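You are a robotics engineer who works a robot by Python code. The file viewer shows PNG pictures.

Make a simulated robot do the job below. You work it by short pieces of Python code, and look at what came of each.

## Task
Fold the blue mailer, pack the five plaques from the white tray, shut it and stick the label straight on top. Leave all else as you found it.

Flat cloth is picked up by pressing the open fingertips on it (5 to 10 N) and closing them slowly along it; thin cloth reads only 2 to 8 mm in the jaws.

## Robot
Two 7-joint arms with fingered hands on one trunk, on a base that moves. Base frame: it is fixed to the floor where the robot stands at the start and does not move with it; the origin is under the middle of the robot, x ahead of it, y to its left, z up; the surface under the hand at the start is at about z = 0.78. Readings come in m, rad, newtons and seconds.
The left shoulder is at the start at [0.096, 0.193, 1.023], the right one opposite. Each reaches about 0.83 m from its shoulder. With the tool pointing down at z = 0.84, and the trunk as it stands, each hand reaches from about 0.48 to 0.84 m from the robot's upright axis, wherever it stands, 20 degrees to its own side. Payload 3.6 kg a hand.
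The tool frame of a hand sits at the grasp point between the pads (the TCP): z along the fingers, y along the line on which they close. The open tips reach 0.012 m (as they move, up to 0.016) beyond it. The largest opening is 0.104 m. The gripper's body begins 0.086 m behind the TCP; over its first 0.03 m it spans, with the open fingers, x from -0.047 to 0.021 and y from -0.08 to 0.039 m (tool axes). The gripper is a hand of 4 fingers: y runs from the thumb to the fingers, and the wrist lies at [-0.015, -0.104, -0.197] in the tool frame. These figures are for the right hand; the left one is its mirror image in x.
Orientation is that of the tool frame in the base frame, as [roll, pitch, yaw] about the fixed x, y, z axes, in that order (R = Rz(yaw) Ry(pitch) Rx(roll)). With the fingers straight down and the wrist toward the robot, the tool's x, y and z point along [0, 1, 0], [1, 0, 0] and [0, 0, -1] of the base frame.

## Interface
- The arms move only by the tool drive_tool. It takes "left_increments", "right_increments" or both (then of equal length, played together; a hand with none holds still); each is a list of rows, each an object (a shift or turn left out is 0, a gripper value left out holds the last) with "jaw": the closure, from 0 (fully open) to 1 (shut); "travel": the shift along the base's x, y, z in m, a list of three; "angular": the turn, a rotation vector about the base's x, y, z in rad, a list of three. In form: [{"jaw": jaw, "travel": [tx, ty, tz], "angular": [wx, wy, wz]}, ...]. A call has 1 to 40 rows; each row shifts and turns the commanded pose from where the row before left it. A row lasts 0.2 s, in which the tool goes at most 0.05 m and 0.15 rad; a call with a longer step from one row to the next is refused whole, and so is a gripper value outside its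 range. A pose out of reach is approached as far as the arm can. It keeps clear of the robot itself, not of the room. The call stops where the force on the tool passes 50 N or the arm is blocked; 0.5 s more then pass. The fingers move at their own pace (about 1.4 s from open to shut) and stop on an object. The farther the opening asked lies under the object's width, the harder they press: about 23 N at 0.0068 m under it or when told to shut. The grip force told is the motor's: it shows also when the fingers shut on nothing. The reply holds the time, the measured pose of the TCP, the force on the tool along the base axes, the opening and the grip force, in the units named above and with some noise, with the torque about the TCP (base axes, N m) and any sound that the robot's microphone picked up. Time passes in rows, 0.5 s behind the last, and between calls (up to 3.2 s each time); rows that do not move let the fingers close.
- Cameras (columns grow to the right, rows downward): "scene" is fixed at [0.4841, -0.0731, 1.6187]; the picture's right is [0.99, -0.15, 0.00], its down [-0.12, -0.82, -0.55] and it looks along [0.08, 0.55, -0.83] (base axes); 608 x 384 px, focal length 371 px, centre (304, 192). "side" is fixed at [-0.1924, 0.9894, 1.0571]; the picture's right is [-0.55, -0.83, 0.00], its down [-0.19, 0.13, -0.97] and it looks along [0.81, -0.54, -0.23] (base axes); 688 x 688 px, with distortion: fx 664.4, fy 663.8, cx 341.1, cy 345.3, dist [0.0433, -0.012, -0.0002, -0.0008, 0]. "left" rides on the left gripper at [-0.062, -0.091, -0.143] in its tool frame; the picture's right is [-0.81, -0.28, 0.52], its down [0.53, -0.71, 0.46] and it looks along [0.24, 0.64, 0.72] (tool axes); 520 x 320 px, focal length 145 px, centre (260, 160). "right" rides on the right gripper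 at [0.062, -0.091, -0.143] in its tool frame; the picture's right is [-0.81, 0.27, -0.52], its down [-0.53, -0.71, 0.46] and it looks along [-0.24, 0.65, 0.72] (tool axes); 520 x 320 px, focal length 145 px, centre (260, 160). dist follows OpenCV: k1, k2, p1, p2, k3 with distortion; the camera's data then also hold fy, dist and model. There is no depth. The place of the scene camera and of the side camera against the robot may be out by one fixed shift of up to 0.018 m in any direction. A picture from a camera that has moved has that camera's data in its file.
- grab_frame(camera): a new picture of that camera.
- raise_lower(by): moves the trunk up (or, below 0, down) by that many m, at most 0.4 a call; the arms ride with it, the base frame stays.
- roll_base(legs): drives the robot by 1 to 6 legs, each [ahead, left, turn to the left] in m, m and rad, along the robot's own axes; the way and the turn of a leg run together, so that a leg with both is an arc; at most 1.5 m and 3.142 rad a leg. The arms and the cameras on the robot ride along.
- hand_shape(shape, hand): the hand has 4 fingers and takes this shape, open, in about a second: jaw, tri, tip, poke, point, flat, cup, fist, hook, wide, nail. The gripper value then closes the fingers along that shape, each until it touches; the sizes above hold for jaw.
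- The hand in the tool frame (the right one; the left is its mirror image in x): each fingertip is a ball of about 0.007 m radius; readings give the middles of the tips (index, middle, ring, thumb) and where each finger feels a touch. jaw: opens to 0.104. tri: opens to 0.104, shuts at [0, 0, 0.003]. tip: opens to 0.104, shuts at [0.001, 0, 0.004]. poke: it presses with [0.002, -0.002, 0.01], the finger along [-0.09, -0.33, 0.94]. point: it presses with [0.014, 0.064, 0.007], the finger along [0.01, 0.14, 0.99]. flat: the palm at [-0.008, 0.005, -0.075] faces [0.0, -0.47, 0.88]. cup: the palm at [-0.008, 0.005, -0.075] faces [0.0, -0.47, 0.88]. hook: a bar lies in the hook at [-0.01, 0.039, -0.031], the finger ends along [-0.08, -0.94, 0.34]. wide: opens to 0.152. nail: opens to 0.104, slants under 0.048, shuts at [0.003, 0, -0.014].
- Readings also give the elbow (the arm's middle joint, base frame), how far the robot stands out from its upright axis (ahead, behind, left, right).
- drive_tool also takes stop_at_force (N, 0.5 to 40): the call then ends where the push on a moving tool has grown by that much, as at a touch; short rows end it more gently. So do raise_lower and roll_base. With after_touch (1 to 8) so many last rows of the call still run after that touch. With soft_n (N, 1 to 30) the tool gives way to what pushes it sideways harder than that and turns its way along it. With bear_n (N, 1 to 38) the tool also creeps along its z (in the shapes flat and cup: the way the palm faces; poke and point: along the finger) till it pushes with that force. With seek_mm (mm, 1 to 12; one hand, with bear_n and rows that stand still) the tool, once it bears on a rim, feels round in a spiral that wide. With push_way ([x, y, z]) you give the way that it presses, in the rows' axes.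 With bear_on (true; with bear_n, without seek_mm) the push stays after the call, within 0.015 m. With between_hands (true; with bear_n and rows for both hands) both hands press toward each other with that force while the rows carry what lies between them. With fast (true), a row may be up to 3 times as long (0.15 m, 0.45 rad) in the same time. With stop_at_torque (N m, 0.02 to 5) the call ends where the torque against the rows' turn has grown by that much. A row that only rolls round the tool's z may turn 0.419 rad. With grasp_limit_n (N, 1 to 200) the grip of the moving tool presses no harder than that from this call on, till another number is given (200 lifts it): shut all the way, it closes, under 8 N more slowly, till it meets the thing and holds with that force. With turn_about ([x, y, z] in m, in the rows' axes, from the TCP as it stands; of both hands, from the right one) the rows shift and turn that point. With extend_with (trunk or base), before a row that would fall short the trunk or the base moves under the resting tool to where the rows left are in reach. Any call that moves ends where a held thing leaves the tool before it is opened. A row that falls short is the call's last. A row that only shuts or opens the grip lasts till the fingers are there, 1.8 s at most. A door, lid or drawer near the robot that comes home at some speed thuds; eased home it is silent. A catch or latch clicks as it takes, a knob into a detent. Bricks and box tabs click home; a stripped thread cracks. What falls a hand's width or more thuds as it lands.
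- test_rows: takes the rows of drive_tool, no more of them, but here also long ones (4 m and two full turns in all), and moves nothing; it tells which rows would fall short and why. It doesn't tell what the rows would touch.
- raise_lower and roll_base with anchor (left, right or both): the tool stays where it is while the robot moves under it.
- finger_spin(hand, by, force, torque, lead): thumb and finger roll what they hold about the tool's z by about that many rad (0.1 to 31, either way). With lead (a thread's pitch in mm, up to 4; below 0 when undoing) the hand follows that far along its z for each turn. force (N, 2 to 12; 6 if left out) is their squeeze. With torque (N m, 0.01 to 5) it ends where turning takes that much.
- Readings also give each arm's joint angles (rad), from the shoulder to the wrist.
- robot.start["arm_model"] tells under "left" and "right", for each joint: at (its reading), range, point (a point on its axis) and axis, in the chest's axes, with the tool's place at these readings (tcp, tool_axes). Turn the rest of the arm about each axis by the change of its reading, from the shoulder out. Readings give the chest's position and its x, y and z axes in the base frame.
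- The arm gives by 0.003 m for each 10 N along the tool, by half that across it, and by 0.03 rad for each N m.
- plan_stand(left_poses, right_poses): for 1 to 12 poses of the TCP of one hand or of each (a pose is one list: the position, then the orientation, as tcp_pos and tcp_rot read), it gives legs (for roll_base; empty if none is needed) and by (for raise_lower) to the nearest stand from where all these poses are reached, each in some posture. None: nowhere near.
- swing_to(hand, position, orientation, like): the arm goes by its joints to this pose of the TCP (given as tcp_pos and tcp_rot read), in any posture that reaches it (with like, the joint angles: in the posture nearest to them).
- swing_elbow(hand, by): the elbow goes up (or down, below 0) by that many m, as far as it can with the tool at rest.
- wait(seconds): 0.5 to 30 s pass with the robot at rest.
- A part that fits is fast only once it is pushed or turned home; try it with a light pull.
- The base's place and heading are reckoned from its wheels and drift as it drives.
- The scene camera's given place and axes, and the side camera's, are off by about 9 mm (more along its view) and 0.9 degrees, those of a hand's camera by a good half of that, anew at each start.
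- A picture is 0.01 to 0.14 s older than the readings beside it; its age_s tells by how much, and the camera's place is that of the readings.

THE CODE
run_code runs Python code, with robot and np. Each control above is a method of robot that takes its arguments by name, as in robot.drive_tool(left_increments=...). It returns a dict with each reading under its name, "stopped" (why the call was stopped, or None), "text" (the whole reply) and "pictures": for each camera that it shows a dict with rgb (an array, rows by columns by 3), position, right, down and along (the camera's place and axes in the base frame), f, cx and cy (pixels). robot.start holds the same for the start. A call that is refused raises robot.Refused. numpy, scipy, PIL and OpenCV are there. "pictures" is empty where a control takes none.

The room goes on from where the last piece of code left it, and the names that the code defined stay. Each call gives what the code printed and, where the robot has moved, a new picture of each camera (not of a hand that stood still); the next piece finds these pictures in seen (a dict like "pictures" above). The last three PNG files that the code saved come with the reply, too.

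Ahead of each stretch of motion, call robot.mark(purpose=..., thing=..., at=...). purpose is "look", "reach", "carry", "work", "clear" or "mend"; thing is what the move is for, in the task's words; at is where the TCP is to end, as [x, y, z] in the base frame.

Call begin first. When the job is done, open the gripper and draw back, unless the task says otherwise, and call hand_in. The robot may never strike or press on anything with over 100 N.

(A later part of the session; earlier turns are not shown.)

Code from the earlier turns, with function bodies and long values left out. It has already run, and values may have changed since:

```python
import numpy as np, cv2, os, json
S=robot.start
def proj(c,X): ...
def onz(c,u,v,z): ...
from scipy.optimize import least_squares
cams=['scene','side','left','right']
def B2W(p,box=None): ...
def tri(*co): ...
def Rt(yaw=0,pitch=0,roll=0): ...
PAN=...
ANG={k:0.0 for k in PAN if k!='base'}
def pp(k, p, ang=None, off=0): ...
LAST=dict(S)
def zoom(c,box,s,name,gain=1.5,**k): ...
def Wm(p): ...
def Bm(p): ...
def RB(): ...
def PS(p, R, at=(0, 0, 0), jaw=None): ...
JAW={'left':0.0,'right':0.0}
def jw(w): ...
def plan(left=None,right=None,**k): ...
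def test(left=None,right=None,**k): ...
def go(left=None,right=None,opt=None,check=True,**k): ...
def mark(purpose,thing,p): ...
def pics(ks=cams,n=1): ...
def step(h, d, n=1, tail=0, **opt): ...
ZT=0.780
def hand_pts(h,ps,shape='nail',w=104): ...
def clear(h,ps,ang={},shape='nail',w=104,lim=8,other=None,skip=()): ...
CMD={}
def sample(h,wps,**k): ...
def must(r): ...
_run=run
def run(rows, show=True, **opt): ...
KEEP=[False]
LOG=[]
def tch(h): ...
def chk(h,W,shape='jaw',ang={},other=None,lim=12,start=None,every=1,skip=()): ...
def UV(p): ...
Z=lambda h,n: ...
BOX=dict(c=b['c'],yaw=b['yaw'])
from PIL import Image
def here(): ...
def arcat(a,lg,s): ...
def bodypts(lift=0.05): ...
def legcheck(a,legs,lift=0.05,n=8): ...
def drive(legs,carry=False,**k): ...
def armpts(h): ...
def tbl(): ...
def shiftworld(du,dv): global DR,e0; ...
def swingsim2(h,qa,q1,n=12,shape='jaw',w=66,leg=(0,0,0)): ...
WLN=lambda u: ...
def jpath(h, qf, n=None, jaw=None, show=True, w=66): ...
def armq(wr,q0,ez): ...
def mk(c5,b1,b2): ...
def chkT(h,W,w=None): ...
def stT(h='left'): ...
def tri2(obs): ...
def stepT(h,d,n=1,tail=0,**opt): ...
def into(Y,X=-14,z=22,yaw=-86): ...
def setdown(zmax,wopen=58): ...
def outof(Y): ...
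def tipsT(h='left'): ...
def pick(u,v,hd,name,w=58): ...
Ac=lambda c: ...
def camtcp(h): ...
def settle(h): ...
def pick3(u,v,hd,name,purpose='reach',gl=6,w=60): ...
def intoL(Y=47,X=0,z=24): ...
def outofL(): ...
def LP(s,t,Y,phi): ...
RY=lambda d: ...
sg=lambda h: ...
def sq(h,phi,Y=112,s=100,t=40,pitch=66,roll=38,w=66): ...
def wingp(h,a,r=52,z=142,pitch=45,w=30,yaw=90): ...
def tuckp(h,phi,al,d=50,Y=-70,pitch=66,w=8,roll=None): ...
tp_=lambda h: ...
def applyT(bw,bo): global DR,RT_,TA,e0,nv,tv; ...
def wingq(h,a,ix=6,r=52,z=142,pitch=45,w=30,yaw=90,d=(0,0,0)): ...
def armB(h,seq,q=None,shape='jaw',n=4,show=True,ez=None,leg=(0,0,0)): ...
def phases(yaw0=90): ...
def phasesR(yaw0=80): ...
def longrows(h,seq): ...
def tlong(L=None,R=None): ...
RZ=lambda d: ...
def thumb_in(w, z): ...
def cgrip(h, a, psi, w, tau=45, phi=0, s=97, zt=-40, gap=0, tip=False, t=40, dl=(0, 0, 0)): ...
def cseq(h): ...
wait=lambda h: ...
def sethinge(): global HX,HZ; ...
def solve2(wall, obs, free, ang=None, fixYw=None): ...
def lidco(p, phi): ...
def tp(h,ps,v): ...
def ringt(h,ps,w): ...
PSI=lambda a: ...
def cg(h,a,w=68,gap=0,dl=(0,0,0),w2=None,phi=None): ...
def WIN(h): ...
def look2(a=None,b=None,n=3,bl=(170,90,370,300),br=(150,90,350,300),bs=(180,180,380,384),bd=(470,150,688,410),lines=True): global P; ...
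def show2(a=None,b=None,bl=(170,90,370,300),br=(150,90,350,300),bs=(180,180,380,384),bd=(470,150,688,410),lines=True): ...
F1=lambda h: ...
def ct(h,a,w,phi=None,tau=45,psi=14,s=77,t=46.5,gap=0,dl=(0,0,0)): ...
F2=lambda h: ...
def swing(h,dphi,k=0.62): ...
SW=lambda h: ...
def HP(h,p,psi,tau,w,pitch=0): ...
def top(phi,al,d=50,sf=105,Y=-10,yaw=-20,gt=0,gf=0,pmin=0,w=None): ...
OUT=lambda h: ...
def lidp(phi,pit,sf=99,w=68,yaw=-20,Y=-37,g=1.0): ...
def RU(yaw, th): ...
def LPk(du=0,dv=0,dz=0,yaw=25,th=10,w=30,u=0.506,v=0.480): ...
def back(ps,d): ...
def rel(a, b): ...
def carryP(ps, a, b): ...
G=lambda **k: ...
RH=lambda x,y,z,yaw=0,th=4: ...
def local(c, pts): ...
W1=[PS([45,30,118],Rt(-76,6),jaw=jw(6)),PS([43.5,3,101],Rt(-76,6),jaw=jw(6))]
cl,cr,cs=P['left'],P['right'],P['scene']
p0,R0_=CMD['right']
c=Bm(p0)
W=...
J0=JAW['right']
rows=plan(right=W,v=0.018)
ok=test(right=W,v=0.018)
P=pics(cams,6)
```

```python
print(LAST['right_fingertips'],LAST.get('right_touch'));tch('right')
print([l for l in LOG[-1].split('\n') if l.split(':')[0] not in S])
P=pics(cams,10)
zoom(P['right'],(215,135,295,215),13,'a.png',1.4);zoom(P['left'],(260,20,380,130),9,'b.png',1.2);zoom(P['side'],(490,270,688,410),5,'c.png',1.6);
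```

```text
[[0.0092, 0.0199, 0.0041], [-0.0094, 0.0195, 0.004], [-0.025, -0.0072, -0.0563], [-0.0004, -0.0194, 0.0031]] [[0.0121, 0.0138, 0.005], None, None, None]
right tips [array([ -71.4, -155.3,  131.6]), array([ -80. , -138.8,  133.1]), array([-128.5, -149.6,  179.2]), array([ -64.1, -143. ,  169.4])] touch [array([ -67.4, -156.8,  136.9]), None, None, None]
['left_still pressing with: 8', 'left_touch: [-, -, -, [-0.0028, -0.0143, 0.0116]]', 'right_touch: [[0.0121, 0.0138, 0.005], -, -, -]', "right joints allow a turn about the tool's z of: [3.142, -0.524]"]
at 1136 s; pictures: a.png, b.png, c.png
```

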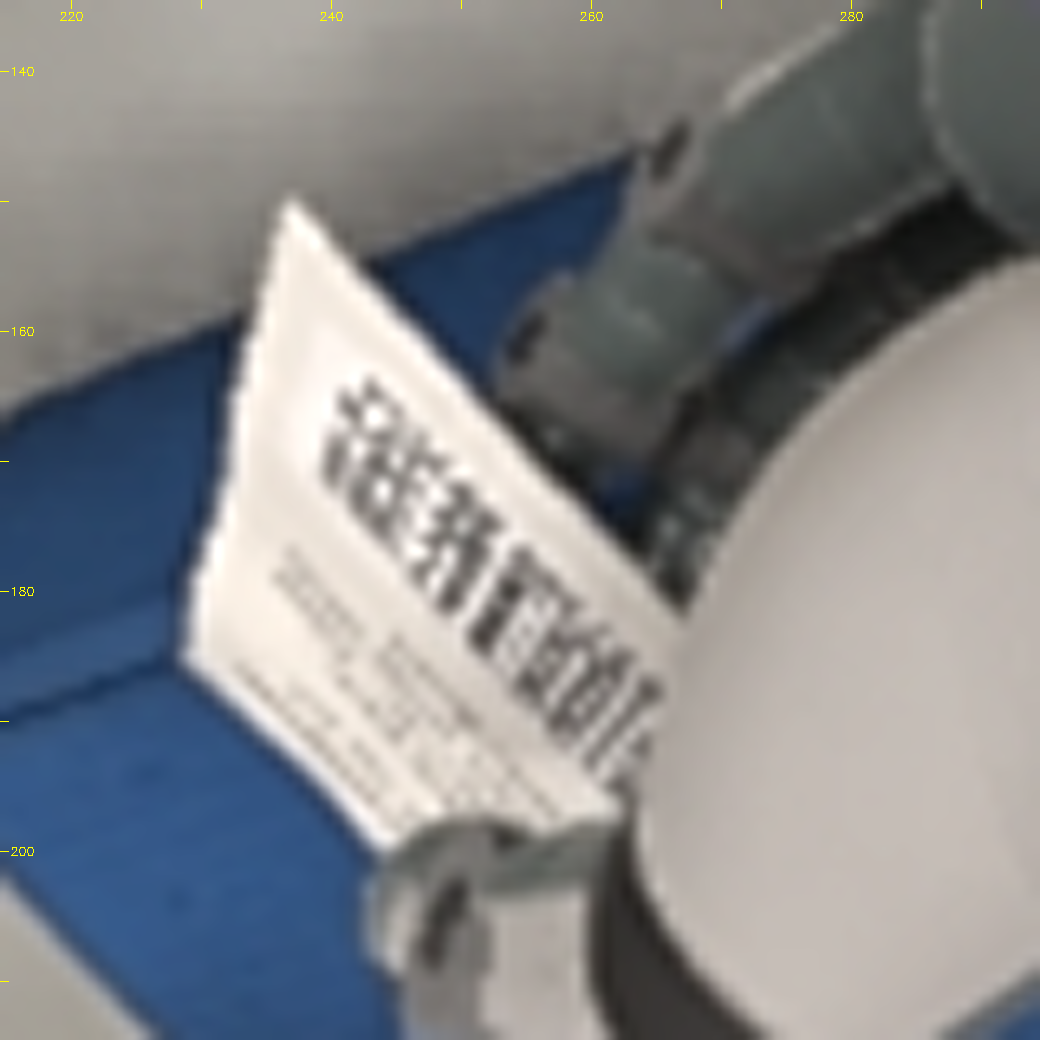

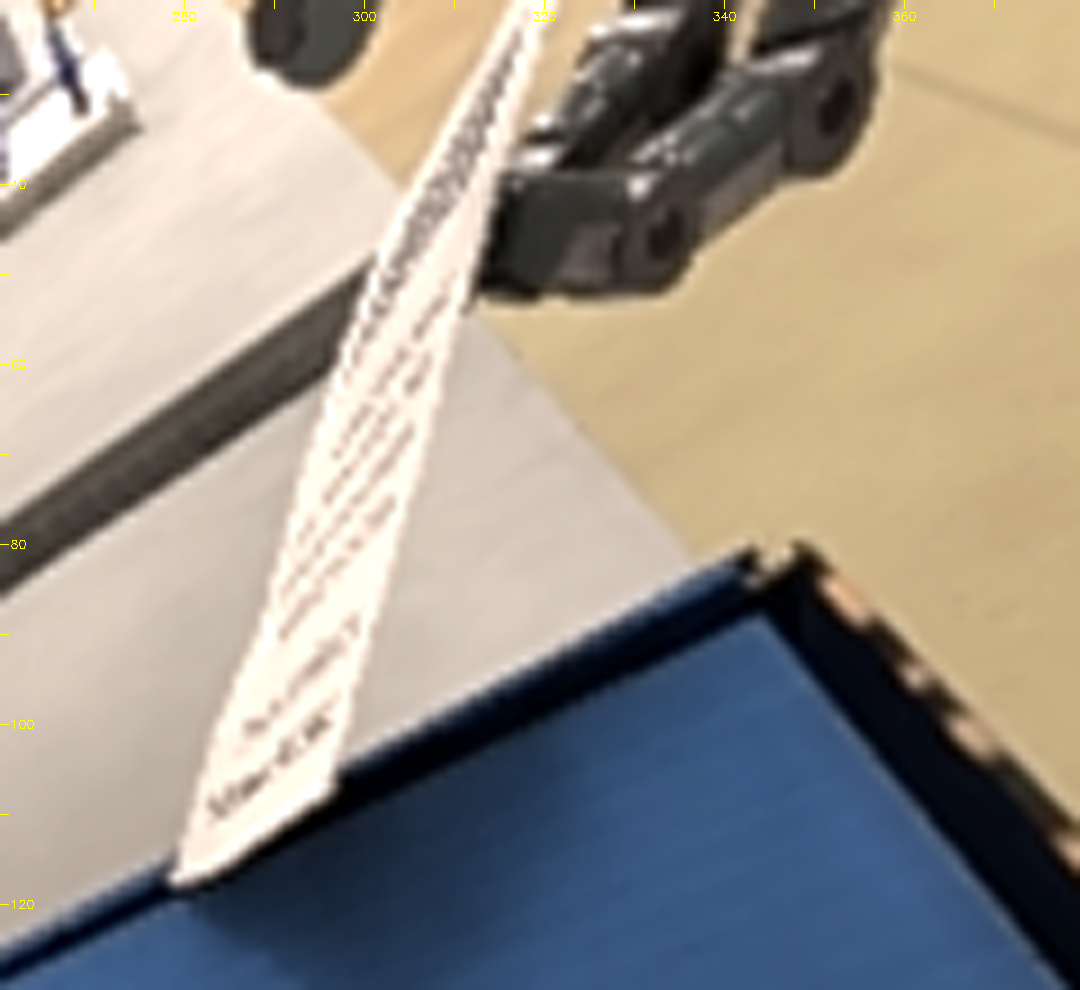

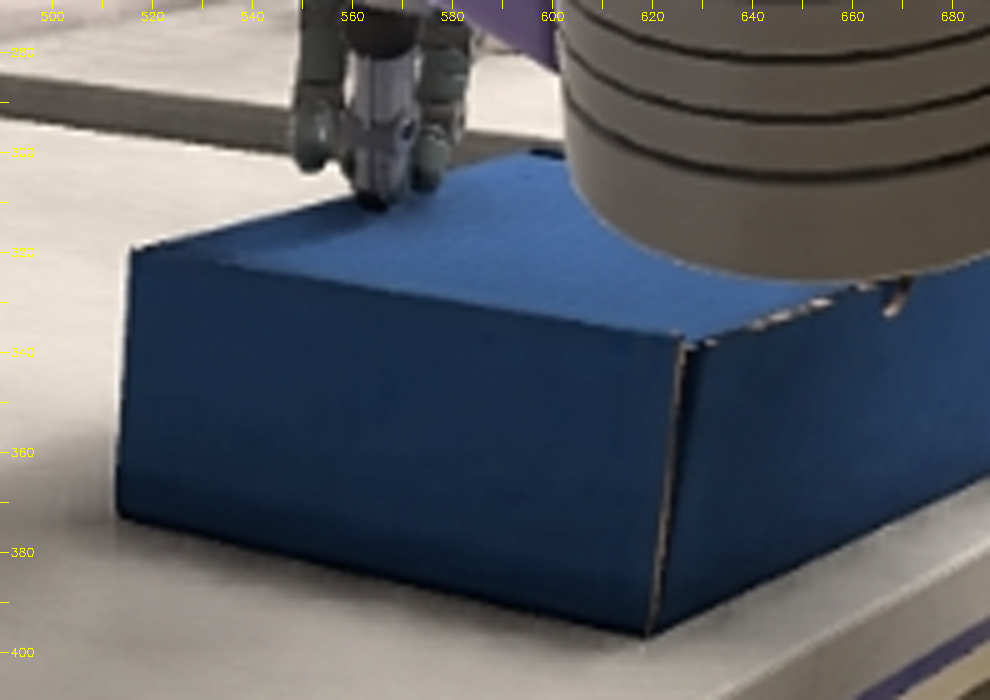

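```python
import inspect
P=pics(n=4)
print(cams)
for k in P: print(k,P[k]['rgb'].shape, Bm(P[k]['position']).round(0))
tch('left');tch('right')
print(LAST['text'][:2500])
ims=[]
for k,s in (('scene',2),('side',1.4)):
    im=Image.fromarray(P[k]['rgb'].astype(np.uint8));ims.append(np.array(im.resize((int(im.width*s),int(im.height*s)),Image.LANCZOS)))
Image.fromarray(ims[0]).save('a.png');Image.fromarray(ims[1]).save('b.png')
ims=[np.array(Image.fromarray(P[k]['rgb'].astype(np.uint8)).resize((1040,640),Image.LANCZOS)) for k in('left','right')]
Image.fromarray(np.vstack(ims)).save('c.png')
```

```text
['scene', 'side', 'left', 'right']
scene (384, 608, 3) [  35. -231.  834.]
side (688, 688, 3) [-433.  935.  267.]
left (320, 520, 3) [-43.  86. 215.]
right (320, 520, 3) [-135. -257.  282.]
left tips [array([39.4, -9.5, 90.2]), array([56.8, -4.9, 91.6]), array([72.8, -2. , 94.8]), array([41.3, 13. , 89.6])] touch [None, None, None, array([37.6, 13.8, 80.5])]
right tips [array([ -71.4, -155.3,  131.6]), array([ -80. , -138.8,  133.1]), array([-128.5, -149.6,  179.2]), array([ -64.1, -143. ,  169.4])] touch [array([ -67.4, -156.8,  136.9]), None, None, None]
time_s: 1135.5
left_tcp_pos: [0.4231, 0.0997, 0.8736]
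left_tcp_rot: [3.032, 0.003, 0.37]
left_force: [-3.6, -0.8, 6.7]
left_still pressing with: 8
left_moment: [0.08, 0.11, 0.02]
left_gripper_width: 0.0071
left_finger_force: 0.2
left_shape: jaw
left_fingertips: [[-0.0067, 0.0097, 0.0045], [0.0113, 0.0095, 0.003], [0.0275, 0.0109, -0.0001], [0.0005, -0.0116, 0.0027]]
left_touch: [-, -, -, [-0.0028, -0.0143, 0.0116]]
left_joint angles: [2.005, 0.51, -1.105, 1.379, 1.696, -1.234, -0.546]
left_elbow: [0.1548, 0.3679, 0.9782]
right_tcp_pos: [0.327, -0.0628, 0.9322]
right_tcp_rot: [-1.911, 0.057, -0.959]
right_force: [0.0, -0.2, 0.2]
right_moment: [0.0, -0.02, -0.01]
right_gripper_width: 0.0257
right_finger_force: 0.0
right_shape: tri
right_fingertips: [[0.0092, 0.0199, 0.0041], [-0.0094, 0.0195, 0.004], [-0.025, -0.0072, -0.0563], [-0.0004, -0.0194, 0.0031]]
right_touch: [[0.0121, 0.0138, 0.005], -, -, -]
right_joint angles: [2.183, 1.103, -1.23, 2.405, -1.742, 1.356, 0.853]
right_elbow: [0.1427, -0.4209, 1.0304]
right joints allow a turn about the tool's z of: [3.142, -0.524]
trunk travel left (down, up): [-0.25, 0.286]
robot x, y, heading: [-0.1776, 0.0023, 0.124]
stands out: [0.657, 0.292, 0.4, 0.525]
chest position: [-0.0981, 0.0118, 1.0336]
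chest axes: [[0.7949, 0.1007, -0.5983], [-0.1256, 0.9921, 0.0], [0.5936, 0.0752, 0.8012]]
stops so far: 2, the hardest at 56 N
at 1136 s; pictures: a.png, b.png, c.png
```

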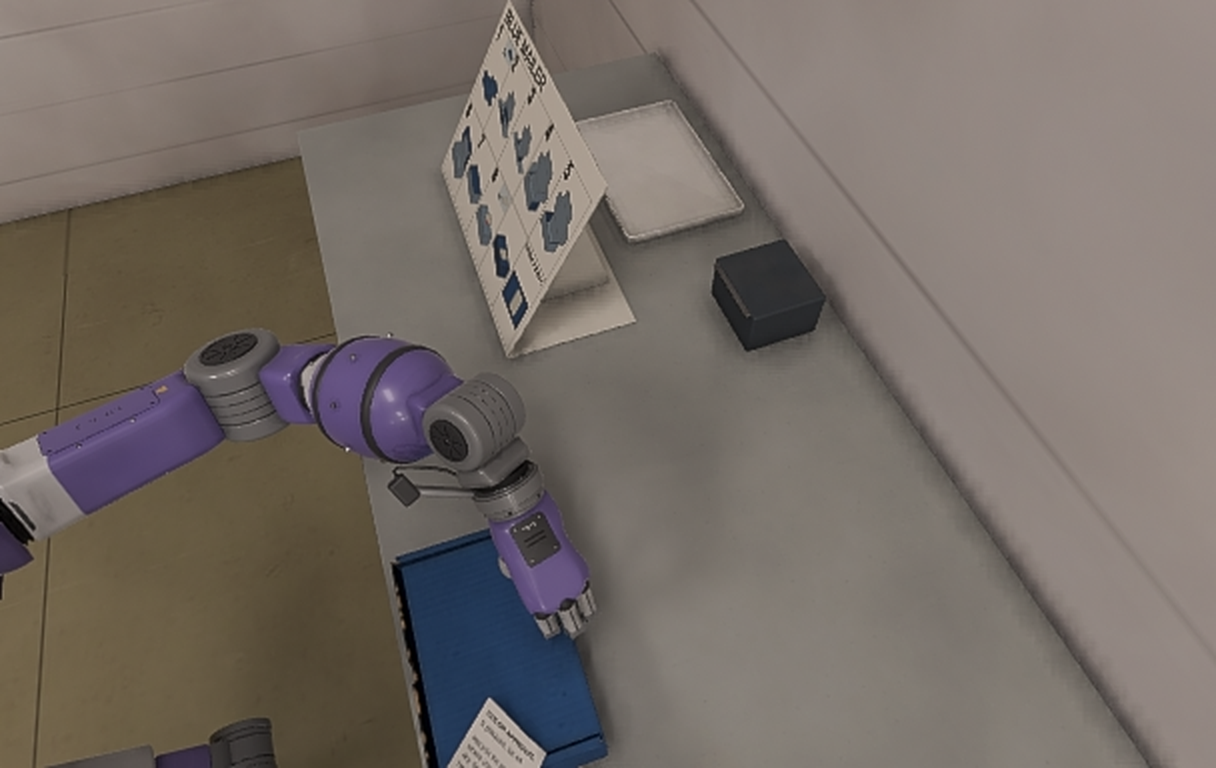

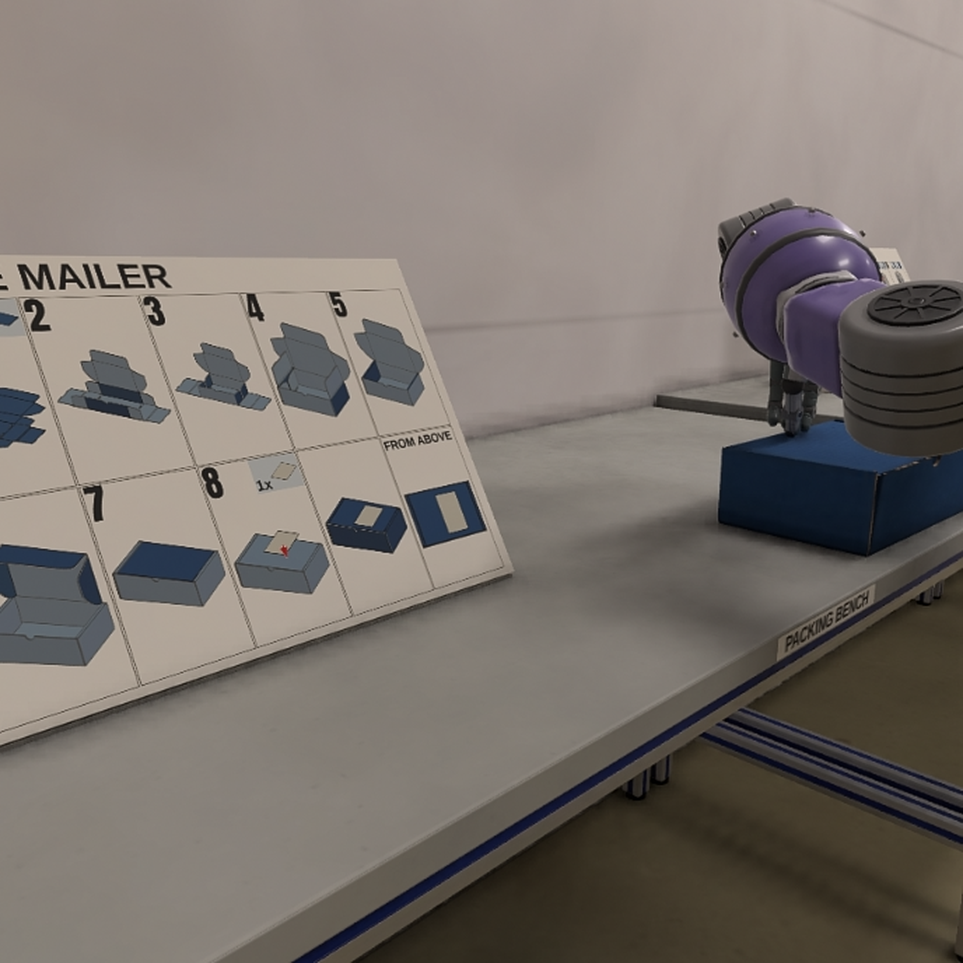

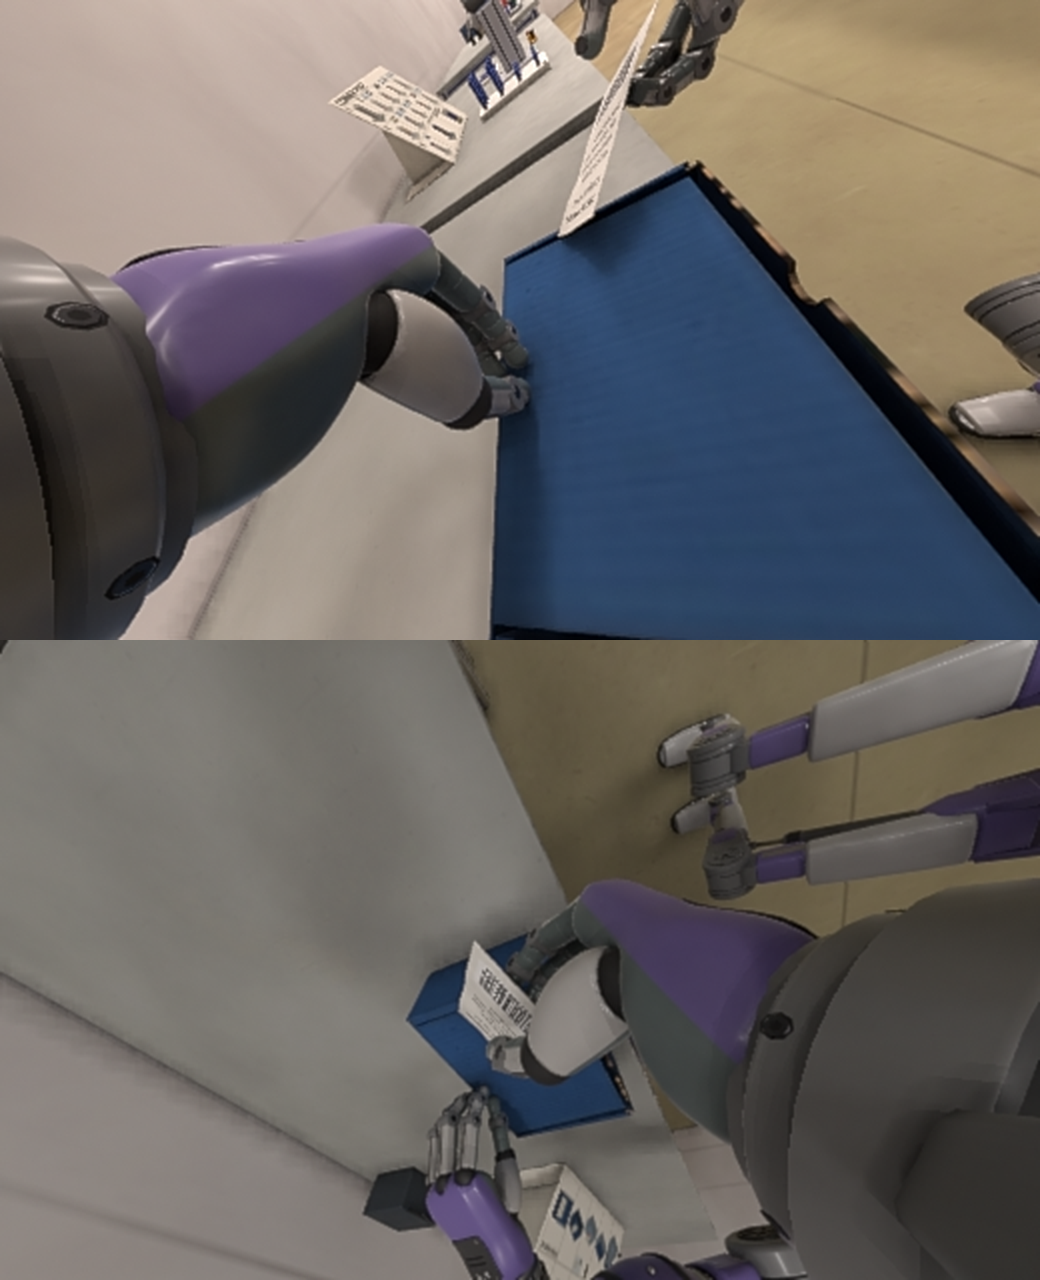

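```python
a=zoom(P['scene'],(185,250,325,384),7,'a.png',gain=1.8)
a=zoom(P['right'],(195,135,325,260),8,'b.png',gain=1.8)
a=zoom(P['left'],(240,0,390,145),7,'c.png',gain=1.4)
```

```text
at 1136 s; pictures: a.png, b.png, c.png
```

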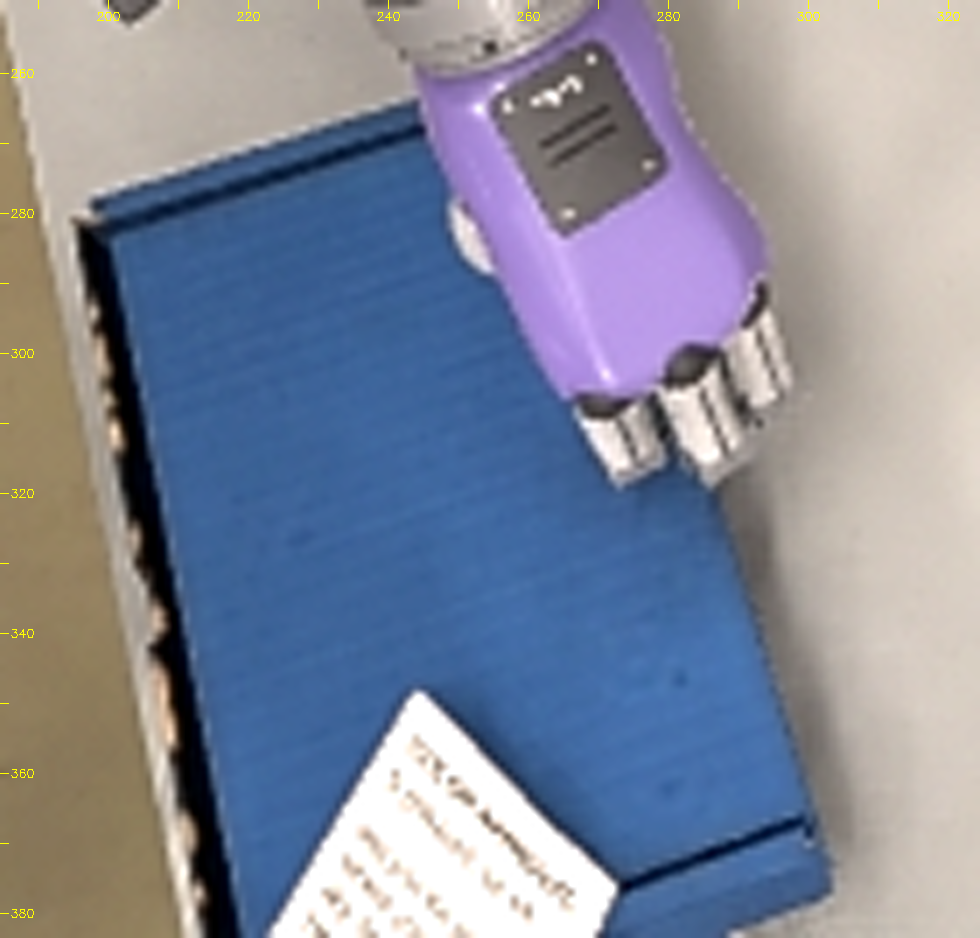

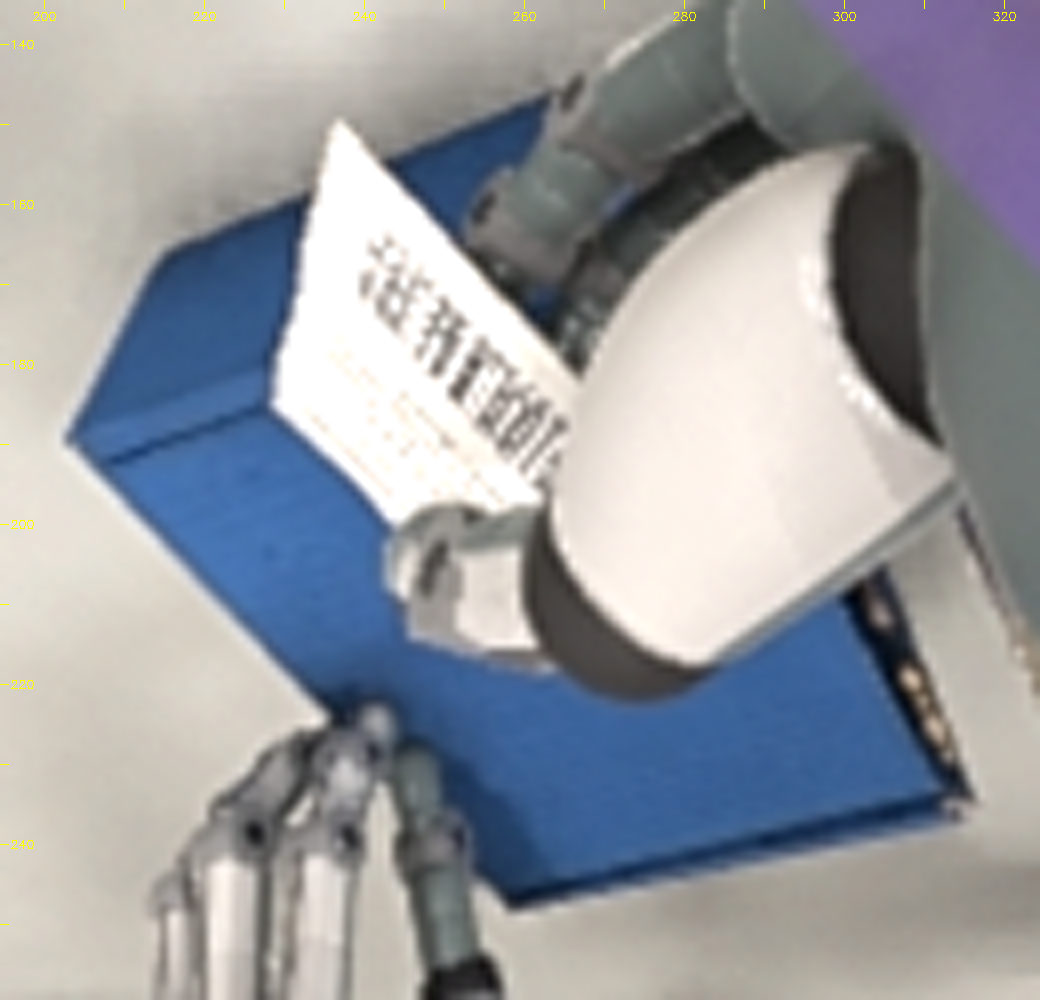

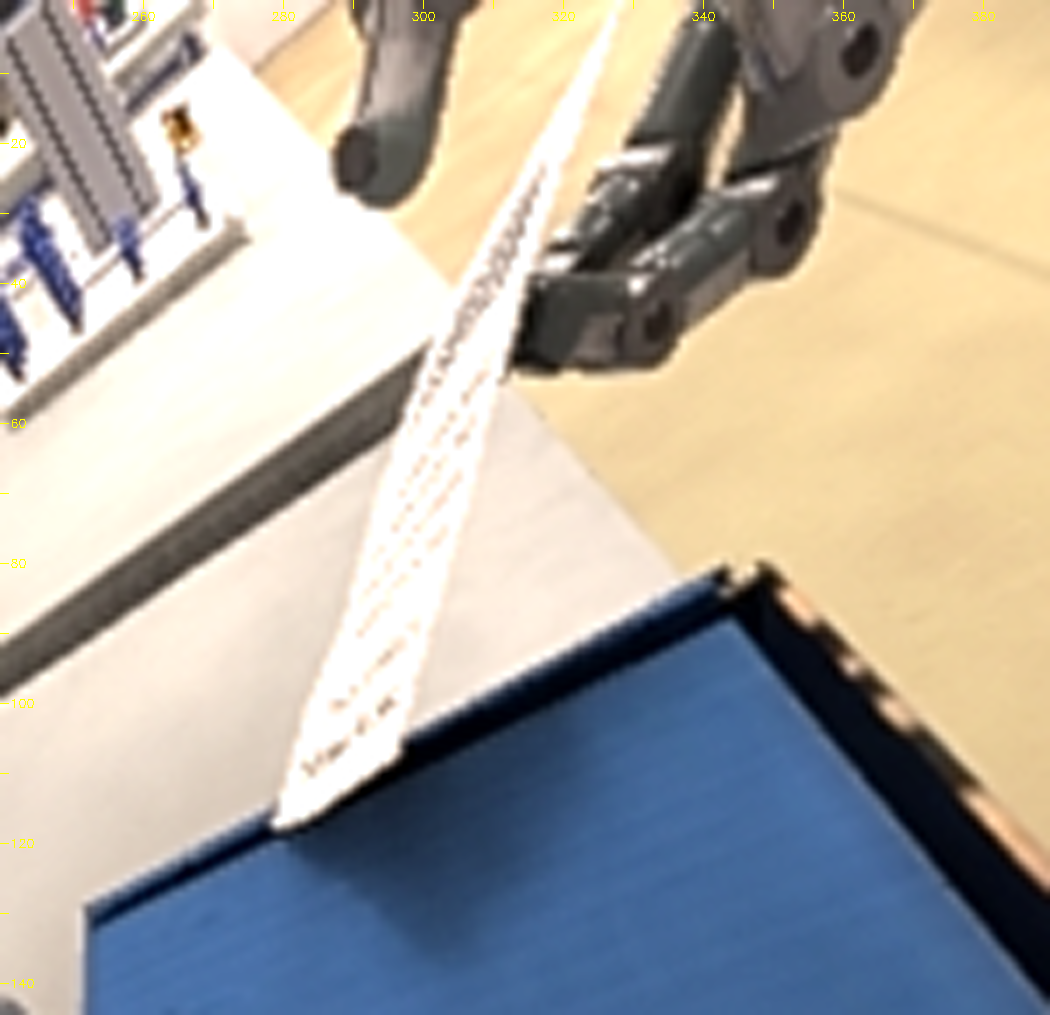

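```python
sc,sd,lc,rc=P['scene'],P['side'],P['left'],P['right']
wall=[(sc,(-1,1,1),(197.5,278.3)),(sc,(1,-1,1),(301,371)),(sc,(1,-1,0),(303.5,377)),
 (sd,(1,1,1),(516,319)),(sd,(1,1,0),(513,373)),(sd,(-1,1,0),(619,397)),(sd,(-1,1,1),(626,337)),
 (rc,(1,-1,1),(202.5,189)),(rc,(1,-1,0),(215,166)),(rc,(1,1,1),(258,248)),(rc,(-1,1,1),(314,237)),
 (lc,(1,-1,1),(251.7,129)),(lc,(-1,-1,1),(343,80.5))]
obs=[(sc,'lid',PAN['lid'][3][0],1.3,(0,0))]
print(PAN['lid'][3],[Bm(B2W(pp('lid',p,ANG,1.3)).ravel()).round(1) for p in PAN['lid'][3]])
def fitw(wall):
    b0=dict(BOX)
    def un(x): return dict(c=b0['c']+RB()@np.array([x[0],x[1],x[4]])/1000,yaw=b0['yaw']+np.radians(x[2]))
    def f(x):
        b=un(x);r=[proj(c,B2W(np.array([sx*77,sy*(122+x[3]),81*top])/1000+[0,0,ZT],b))[0]-u for c,(sx,sy,top),u in wall]
        return np.r_[np.concatenate(r),x[:3]*0.01,x[3]*0.3,x[4]*0.3]
    s=least_squares(f,np.zeros(5));print(s.x.round(1),s.fun[:-5].round(1));b=un(s.x);b['c'][2]=0;return b
b=fitw(wall)
for sub in (sc,sd,lc,rc):
    bb=fitw([w for w in wall if w[0] is sub])
bh=fitw([w for w in wall if w[0] is lc or w[0] is rc])
```

```text
[(155, 109.5), (303, 109.5), (303, -109.5), (155, -109.5)] [array([ 75.1, 109.5,  79. ]), array([-72.8, 109.5,  73.8]), array([ -72.8, -109.5,   73.8]), array([  75.1, -109.5,   79. ])]
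[-15.5  -5.4  -0.7  -2.8   0.7] [ 0.   0.4 -0.   1.  -2.   1.2  0.9 -0.5  0.2  0.4 -0.8  1.1 -1.2 -0.6  2.1  1.1  1.5 -0.1  0.5 -0.3  0.8 -0.9 -1.8  0.2 -2.2 -0.4]
[-14.5  -3.9  -0.   -1.6  -0.4] [-0.1 -0.1  1.1 -0.1 -1.   0.2]
[ -8.3 -14.3   1.4  -0.   -0.9] [ 0.4 -0.  -0.2  0.6  0.1  0.3 -0.3 -0.9]
[-16.6  -2.6  -1.3   0.   -1. ] [-0.2 -0.   0.1 -0.1]
[-12.4  -5.   -0.7   0.2   0. ] [ 0.1  0.5 -0.1 -0.6  0.1  0.2 -0.2 -0.2]
[-14.1  -3.8  -1.8  -0.2  -0.2] [ 1.9 -0.1  1.4 -1.2 -0.2  0.1 -0.2  0.2 -1.  -0.6 -1.2 -0.1]
at 1136 s; pictures: none, as the robot has not moved
```

```python
BOXOLD=dict(BOX)
BOX.update(c=BOX['c']+RB()@np.array([-14.5,-4,0])/1000,yaw=BOX['yaw']+np.radians(-0.7))
for nm,co in dict(farR_a=[(sc,(273,376.5)),(rc,(228.5,185.5)),(lc,(278.5,117.5))],farR_b=[(sc,(273,376.5)),(rc,(228.5,185.5)),(lc,(297,107))],
   farL_a=[(sc,(244,348)),(lc,(278.5,117.5))],farL_b=[(sc,(244,348)),(lc,(297,107))],farR=[(sc,(273,376.5)),(rc,(228.5,185.5))]).items():
    X,r=tri(*co);print(nm,Bm(X).round(1),r)
tch('left');tch('right')
print(UV(BOX['c']) if callable(UV) else UV, here())
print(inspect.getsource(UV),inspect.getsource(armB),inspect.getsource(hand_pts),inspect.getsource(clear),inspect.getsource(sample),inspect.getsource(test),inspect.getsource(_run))
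```

```text
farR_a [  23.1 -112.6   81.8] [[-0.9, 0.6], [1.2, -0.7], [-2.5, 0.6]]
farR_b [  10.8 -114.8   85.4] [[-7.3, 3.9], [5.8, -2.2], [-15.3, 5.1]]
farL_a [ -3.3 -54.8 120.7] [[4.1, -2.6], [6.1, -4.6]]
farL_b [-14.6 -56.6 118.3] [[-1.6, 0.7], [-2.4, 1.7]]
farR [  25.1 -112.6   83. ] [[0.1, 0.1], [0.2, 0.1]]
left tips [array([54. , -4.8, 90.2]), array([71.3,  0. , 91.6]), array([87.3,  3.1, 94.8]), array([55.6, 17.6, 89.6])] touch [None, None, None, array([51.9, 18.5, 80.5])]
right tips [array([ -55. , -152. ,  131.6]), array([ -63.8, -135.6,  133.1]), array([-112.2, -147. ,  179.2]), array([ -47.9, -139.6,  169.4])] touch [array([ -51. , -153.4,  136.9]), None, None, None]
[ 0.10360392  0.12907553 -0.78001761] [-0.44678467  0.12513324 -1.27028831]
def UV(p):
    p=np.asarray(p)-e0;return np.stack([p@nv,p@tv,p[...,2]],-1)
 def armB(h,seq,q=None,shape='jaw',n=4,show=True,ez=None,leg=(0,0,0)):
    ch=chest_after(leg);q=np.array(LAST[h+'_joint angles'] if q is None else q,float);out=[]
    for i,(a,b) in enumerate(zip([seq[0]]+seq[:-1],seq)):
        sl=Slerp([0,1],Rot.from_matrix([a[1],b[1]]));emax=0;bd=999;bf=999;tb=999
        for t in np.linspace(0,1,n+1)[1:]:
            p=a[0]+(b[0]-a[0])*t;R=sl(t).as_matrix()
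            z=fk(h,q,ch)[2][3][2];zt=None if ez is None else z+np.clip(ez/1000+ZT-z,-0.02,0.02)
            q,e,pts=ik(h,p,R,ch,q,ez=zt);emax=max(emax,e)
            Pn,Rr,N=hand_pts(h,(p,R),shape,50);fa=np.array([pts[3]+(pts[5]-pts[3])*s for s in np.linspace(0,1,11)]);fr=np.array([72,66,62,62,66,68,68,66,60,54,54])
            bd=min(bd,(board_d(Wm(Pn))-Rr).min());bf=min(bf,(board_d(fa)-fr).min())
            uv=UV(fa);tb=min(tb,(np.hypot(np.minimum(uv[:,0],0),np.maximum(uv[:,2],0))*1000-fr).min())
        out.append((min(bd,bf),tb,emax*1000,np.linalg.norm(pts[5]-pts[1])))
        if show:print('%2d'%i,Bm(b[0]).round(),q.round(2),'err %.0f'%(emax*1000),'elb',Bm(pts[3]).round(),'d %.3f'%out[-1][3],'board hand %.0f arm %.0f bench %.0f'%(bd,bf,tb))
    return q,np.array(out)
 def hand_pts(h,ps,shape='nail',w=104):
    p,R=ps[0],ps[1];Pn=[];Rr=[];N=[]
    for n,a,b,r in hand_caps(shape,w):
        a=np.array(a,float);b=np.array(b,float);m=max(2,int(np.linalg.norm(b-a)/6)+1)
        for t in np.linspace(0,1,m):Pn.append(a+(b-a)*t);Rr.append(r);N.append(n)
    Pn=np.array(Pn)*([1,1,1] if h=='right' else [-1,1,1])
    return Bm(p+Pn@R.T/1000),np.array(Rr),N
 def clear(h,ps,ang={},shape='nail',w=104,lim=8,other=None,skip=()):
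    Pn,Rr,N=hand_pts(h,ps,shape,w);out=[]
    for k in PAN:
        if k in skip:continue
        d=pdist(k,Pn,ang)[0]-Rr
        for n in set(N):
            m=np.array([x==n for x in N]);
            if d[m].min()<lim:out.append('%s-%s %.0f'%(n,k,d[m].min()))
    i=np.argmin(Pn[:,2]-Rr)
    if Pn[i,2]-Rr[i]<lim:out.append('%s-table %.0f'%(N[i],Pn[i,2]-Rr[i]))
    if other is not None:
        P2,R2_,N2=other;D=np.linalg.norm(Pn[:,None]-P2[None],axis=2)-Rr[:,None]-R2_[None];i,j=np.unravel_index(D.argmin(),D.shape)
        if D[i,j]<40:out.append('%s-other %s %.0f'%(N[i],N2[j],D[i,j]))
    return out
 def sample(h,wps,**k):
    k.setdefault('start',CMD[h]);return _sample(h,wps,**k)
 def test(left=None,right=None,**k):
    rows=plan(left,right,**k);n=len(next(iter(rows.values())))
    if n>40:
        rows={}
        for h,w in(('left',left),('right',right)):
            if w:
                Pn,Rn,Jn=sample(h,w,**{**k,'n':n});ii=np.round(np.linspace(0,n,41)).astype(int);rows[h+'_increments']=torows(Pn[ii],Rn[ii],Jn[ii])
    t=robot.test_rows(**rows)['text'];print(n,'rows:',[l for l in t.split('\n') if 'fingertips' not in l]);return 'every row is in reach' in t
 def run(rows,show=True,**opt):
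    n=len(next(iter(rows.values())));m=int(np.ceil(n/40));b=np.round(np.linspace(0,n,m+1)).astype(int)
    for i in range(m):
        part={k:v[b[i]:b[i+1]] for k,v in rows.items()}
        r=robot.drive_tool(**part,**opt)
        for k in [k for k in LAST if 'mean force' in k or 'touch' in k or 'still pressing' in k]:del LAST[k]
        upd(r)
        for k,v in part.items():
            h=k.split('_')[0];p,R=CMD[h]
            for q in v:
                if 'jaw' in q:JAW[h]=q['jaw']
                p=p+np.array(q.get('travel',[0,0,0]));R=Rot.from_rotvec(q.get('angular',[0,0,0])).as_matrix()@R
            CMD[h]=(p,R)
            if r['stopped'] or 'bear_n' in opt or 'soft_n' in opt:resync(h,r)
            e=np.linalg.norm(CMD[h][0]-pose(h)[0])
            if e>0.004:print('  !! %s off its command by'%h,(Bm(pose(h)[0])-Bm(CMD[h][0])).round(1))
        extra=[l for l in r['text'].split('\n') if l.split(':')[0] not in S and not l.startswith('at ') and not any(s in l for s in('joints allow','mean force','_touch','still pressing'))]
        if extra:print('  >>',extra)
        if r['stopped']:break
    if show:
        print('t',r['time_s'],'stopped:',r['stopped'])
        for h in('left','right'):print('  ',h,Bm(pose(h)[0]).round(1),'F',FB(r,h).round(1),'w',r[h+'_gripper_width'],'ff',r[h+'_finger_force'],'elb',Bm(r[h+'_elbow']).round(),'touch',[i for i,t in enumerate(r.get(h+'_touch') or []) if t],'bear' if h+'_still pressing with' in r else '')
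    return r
at 1136 s; pictures: none, as the robot has not moved
```

```python
print(len(LOG),type(LOG[-1]))
for r in LOG[-16:]:
    if isinstance(r,dict):
        print(r.get('time_s'),r.get('stopped'))
        for h in('left','right'):
            print('   ',h,Bm(np.array(r[h+'_tcp_pos'])).round(1),'F',r.get(h+'_force'),r.get(h+'_mean force'),'M',r.get(h+'_moment'),'w',r[h+'_gripper_width'],'ff',r[h+'_finger_force'],r.get(h+'_touch'))
        ex=[l for l in r.get('text','').split('\n') if 'sound' in l or 'heard' in l or 'micro' in l]
        if ex:print('   ',ex)
    else: print(str(r)[:1500])
```

```text
[[0.0092, 0.0027, 0.0039], [-0.0088, 0.0057, 0.0016], [-0.0244, -0.0042, -0.0655], [0.0002, -0.0068, 0.0026]]
right_touch: [[0.0083, -0.0021, 0.0043], [-0.009, -0.0012, 0.0014], -, [0.0006, -0.0023, 0.0025]]
right_joint angles: [2.196, 0.469, -1.405, 2.21, -2.161, 1.546, 1.363]
right_elbow: [0.2434, -0.252, 1.0238]
left joints allow a turn about the tool's z of: [0.873, -3.491]
right joints allow a turn about the tool's z of: [3.142, -2.269]
trunk travel left (down, up): [-0.252, 0.284]
robot x, y, heading: [-0.1776, 0.0023, 0.124]
stands out: [0.662, 0.292, 0.431, 0.37]
chest position: [-0.0976, 0.0116, 1.0344]
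chest axes: [[0.7951, 0.1007, -0.5981], [-0.1256, 0.9921, 0.0], [0.5934, 0.0752, 0.8014]]
stops so far: 2, the hardest at 56 N
time_s: 1126.5
left_tcp_pos: [0.4187, 0.1699, 0.9173]
left_tcp_rot: [3.035, 0.001, 0.37]
left_force: [-0.8, -0.2, 0.1]
left_moment: [0.01, -0.01, -0.03]
left_gripper_width: 0.0057
left_finger_force: 0.0
left_shape: jaw
left_fingertips: [[-0.0067, 0.0097, 0.0045], [0.0113, 0.0095, 0.003], [0.0275, 0.0109, -0.0001], [-0.0005, -0.011, 0.0025]]
left_joint angles: [2.077, 0.623, -1.068, 1.332, 1.812, -1.349, -0.649]
left_elbow: [0.1398, 0.3994, 1.0007]
right_tcp_pos: [0.343, 0.0901, 0.8908]
right_tcp_rot: [-1.788, 0.091, -1.126]
right_force: [0.3, -0.4, 1.7]
right_moment: [-0.01, 0.09, -0.02]
right_gripper_width: 0.0001
right_finger_force: 6.9
right_shape: tri
right_fingertips: [[0.0087, 0.0046, 0.0048], [-0.0085, 0.0038, 0.0014], [-0.0244, -0.0042, -0.0655], [0.0008, -0.0084, 0.003]]
right_touch: [[0.0095, -0.0013, 0.0039], [-0.0088, -0.0016, 0.0015], -, [0.0011, -0.0018, 0.0028]]
right_joint angles: [2.129, 0.497, -1.438, 2.239, -2.257, 1.494, 1.436]
right_elbow: [0.2422, -0.2614, 1.0022]
right joints allow a turn about the tool's z of: [3.142, -2.269]
trunk travel left (down, up): [-0.25, 0.286]
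robot x, y, heading: [-0.1776, 0.0023, 0.124]
stands out: [0.662, 0.292, 0.431, 0.377]
chest position: [-0.0978, 0.0116, 1.0344]
chest axes: [[0.7952, 0.1007, -0.598], [-0.1256, 0.9921, 0.0], [0.5932, 0.0752, 0.8015]]
stops so far: 2, the hardest at 56 N
stopped in row 7 (right hand): the force on the tool changed by as much as was asked; the commanded pose now lies on the row's line, a
time_s: 1128.0
left_tcp_pos: [0.4255, 0.1015, 0.8817]
left_tcp_rot: [3.034, 0.0, 0.372]
left_force: [-1.1, 0.2, -0.1]
left_moment: [-0.01, -0.03, 0.02]
left_gripper_width: 0.0057
left_finger_force: 0.0
left_shape: jaw
left_fingertips: [[-0.0067, 0.0097, 0.0045], [0.0113, 0.0095, 0.003], [0.0275, 0.0109, -0.0001], [-0.0005, -0.011, 0.0025]]
left_joint angles: [2.023, 0.506, -1.108, 1.361, 1.707, -1.243, -0.55]
left_elbow: [0.1592, 0.3668, 0.9829]
right_tcp_pos: [0.3418, 0.0915, 0.8913]
right_tcp_rot: [-1.789, 0.09, -1.126]
right_force: [-0.1, -0.9, 0.7]
right_moment: [-0.03, 0.05, 0.0]
right_gripper_width: 0.0001
right_finger_force: 6.8
right_shape: tri
right_fingertips: [[0.0087, 0.0046, 0.0048], [-0.0085, 0.0038, 0.0014], [-0.0244, -0.0042, -0.0655], [0.001, -0.0075, 0.003]]
right_touch: [[0.0087, -0.0019, 0.0041], [-0.0088, -0.0018, 0.0017], -, [-0.0001, -0.0024, 0.0029]]
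right_joint angles: [2.131, 0.494, -1.438, 2.236, -2.255, 1.496, 1.436]
right_elbow: [0.2417, -0.2592, 1.0047]
left joints allow a turn about the tool's z of: [1.047, -3.316]
trunk travel left (down, up): [-0.25, 0.286]
robot x, y, heading: [-0.1776, 0.0023, 0.124]
stands out: [0.66, 0.292, 0.399, 0.376]
chest position: [-0.0977, 0.0115, 1.0345]
chest axes: [[0.7952, 0.1007, -0.598], [-0.1257, 0.9921, 0.0], [0.5932, 0.0751, 0.8015]]
stops so far: 2, the hardest at 56 N
time_s: 1129.6
left_tcp_pos: [0.4241, 0.1004, 0.8745]
left_tcp_rot: [3.034, 0.0, 0.37]
left_force: [0.4, 0.0, 0.6]
left_moment: [0.02, -0.01, -0.02]
left_gripper_width: 0.0058
left_finger_force: 0.1
left_shape: jaw
left_fingertips: [[-0.0067, 0.0097, 0.0045], [0.0113, 0.0095, 0.003], [0.0275, 0.0109, -0.0001], [-0.0005, -0.011, 0.0025]]
left_touch: [-, -, -, [-0.0031, -0.0139, 0.0122]]
left_joint angles: [2.005, 0.51, -1.107, 1.375, 1.698, -1.232, -0.548]
left_elbow: [0.1564, 0.3682, 0.976]
right_tcp_pos: [0.3419, 0.0915, 0.8913]
right_tcp_rot: [-1.789, 0.09, -1.126]
right_force: [0.4, -0.5, 1.1]
right_moment: [0.02, 0.07, 0.04]
right_gripper_width: 0.0001
right_finger_force: 8.0
right_shape: tri
right_fingertips: [[0.0087, 0.0046, 0.0048], [-0.0085, 0.0038, 0.0014], [-0.0244, -0.0042, -0.0655], [0.001, -0.0075, 0.003]]
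right_touch: [[0.0096, -0.0011, 0.005], [-0.0097, -0.001, 0.0034], -, [0.0011, -0.0014, 0.0026]]
right_joint angles: [2.131, 0.494, -1.436, 2.236, -2.255, 1.496, 1.436]
right_elbow: [0.2417, -0.2592, 1.0047]
left joints allow a turn about the tool's z of: [1.047, -3.316]
trunk travel left (down, up): [-0.25, 0.286]
robot x, y, heading: [-0.1776, 0.0023, 0.124]
stands out: [0.658, 0.292, 0.4, 0.376]
chest position: [-0.0978, 0.0116, 1.0344]
chest axes: [[0.7952, 0.1007, -0.5979], [-0.1256, 0.9921, 0.0], [0.5932, 0.0751, 0.8015]]
stops so far: 2, the hardest at 56 N
stopped in row 6 (left hand): the force on the tool changed by as much as was asked; the commande
time_s: 1131.5
left_tcp_pos: [0.4241, 0.1003, 0.8742]
left_tcp_rot: [3.034, -0.002, 0.37]
left_force: [-0.8, 0.6, 7.5]
left_mean force: [-0.48, 0.86, 7.17]
left_still pressing with: 8
left_moment: [0.12, 0.06, -0.03]
left_gripper_width: 0.0065
left_finger_force: 0.0
left_shape: jaw
left_fingertips: [[-0.0067, 0.0097, 0.0045], [0.0113, 0.0095, 0.003], [0.0275, 0.0109, -0.0001], [0.0002, -0.0103, 0.0034]]
left_touch: [-, -, -, [-0.003, -0.0141, 0.0118]]
left_joint angles: [2.004, 0.51, -1.107, 1.375, 1.696, -1.23, -0.55]
left_elbow: [0.1571, 0.3694, 0.9766]
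right_tcp_pos: [0.3417, 0.0915, 0.8913]
right_tcp_rot: [-1.789, 0.09, -1.126]
right_force: [0.0, 0.8, 1.2]
right_mean force: [0.45, -0.09, 0.89]
right_moment: [-0.01, 0.12, -0.04]
right_gripper_width: 0.0001
right_finger_force: 6.8
right_shape: tri
right_fingertips: [[0.0087, 0.0046, 0.0048], [-0.0085, 0.0038, 0.0014], [-0.0244, -0.0042, -0.0655], [0.0, -0.0072, 0.0026]]
right_touch: [[0.0086, -0.0013, 0.0051], [-0.0087, -0.0013, 0.0025], -, [-0.0009, -0.0019, 0.0019]]
right_joint angles: [2.129, 0.494, -1.438, 2.236, -2.257, 1.496, 1.436]
right_elbow: [0.2417, -0.2592, 1.0047]
left joints allow a turn about the tool's z of: [1.047, -3.316]
trunk travel left (down, up): [-0.25, 0.286]
robot x, y, heading: [-0.1776, 0.0023, 0.124]
stands out: [0.658, 0.292, 0.4, 0.376]
chest position: [-0.0986, 0.0112, 1.0345]
chest axes: [[0.7954, 0.1007, -0.5977], [-0.1256, 0.9921, 0.0], [0.5929, 0.0751, 0.8018]]
stops so far: 2, the hardes
time_s: 1135.5
left_tcp_pos: [0.4231, 0.0997, 0.8736]
left_tcp_rot: [3.032, 0.003, 0.37]
left_force: [-3.6, -0.8, 6.7]
left_still pressing with: 8
left_moment: [0.08, 0.11, 0.02]
left_gripper_width: 0.0071
left_finger_force: 0.2
left_shape: jaw
left_fingertips: [[-0.0067, 0.0097, 0.0045], [0.0113, 0.0095, 0.003], [0.0275, 0.0109, -0.0001], [0.0005, -0.0116, 0.0027]]
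left_touch: [-, -, -, [-0.0028, -0.0143, 0.0116]]
left_joint angles: [2.005, 0.51, -1.105, 1.379, 1.696, -1.234, -0.546]
left_elbow: [0.1548, 0.3679, 0.9782]
right_tcp_pos: [0.327, -0.0628, 0.9322]
right_tcp_rot: [-1.911, 0.057, -0.959]
right_force: [0.0, -0.2, 0.2]
right_moment: [0.0, -0.02, -0.01]
right_gripper_width: 0.0257
right_finger_force: 0.0
right_shape: tri
right_fingertips: [[0.0092, 0.0199, 0.0041], [-0.0094, 0.0195, 0.004], [-0.025, -0.0072, -0.0563], [-0.0004, -0.0194, 0.0031]]
right_touch: [[0.0121, 0.0138, 0.005], -, -, -]
right_joint angles: [2.183, 1.103, -1.23, 2.405, -1.742, 1.356, 0.853]
right_elbow: [0.1427, -0.4209, 1.0304]
right joints allow a turn about the tool's z of: [3.142, -0.524]
trunk travel left (down, up): [-0.25, 0.286]
robot x, y, heading: [-0.1776, 0.0023, 0.124]
stands out: [0.657, 0.292, 0.4, 0.525]
chest position: [-0.0981, 0.0118, 1.0336]
chest axes: [[0.7949, 0.1007, -0.5983], [-0.1256, 0.9921, 0.0], [0.5936, 0.0752, 0.8012]]
stops so far: 2, the hardest at 56 N
at 1136 s; pictures: none, as the robot has not moved
```

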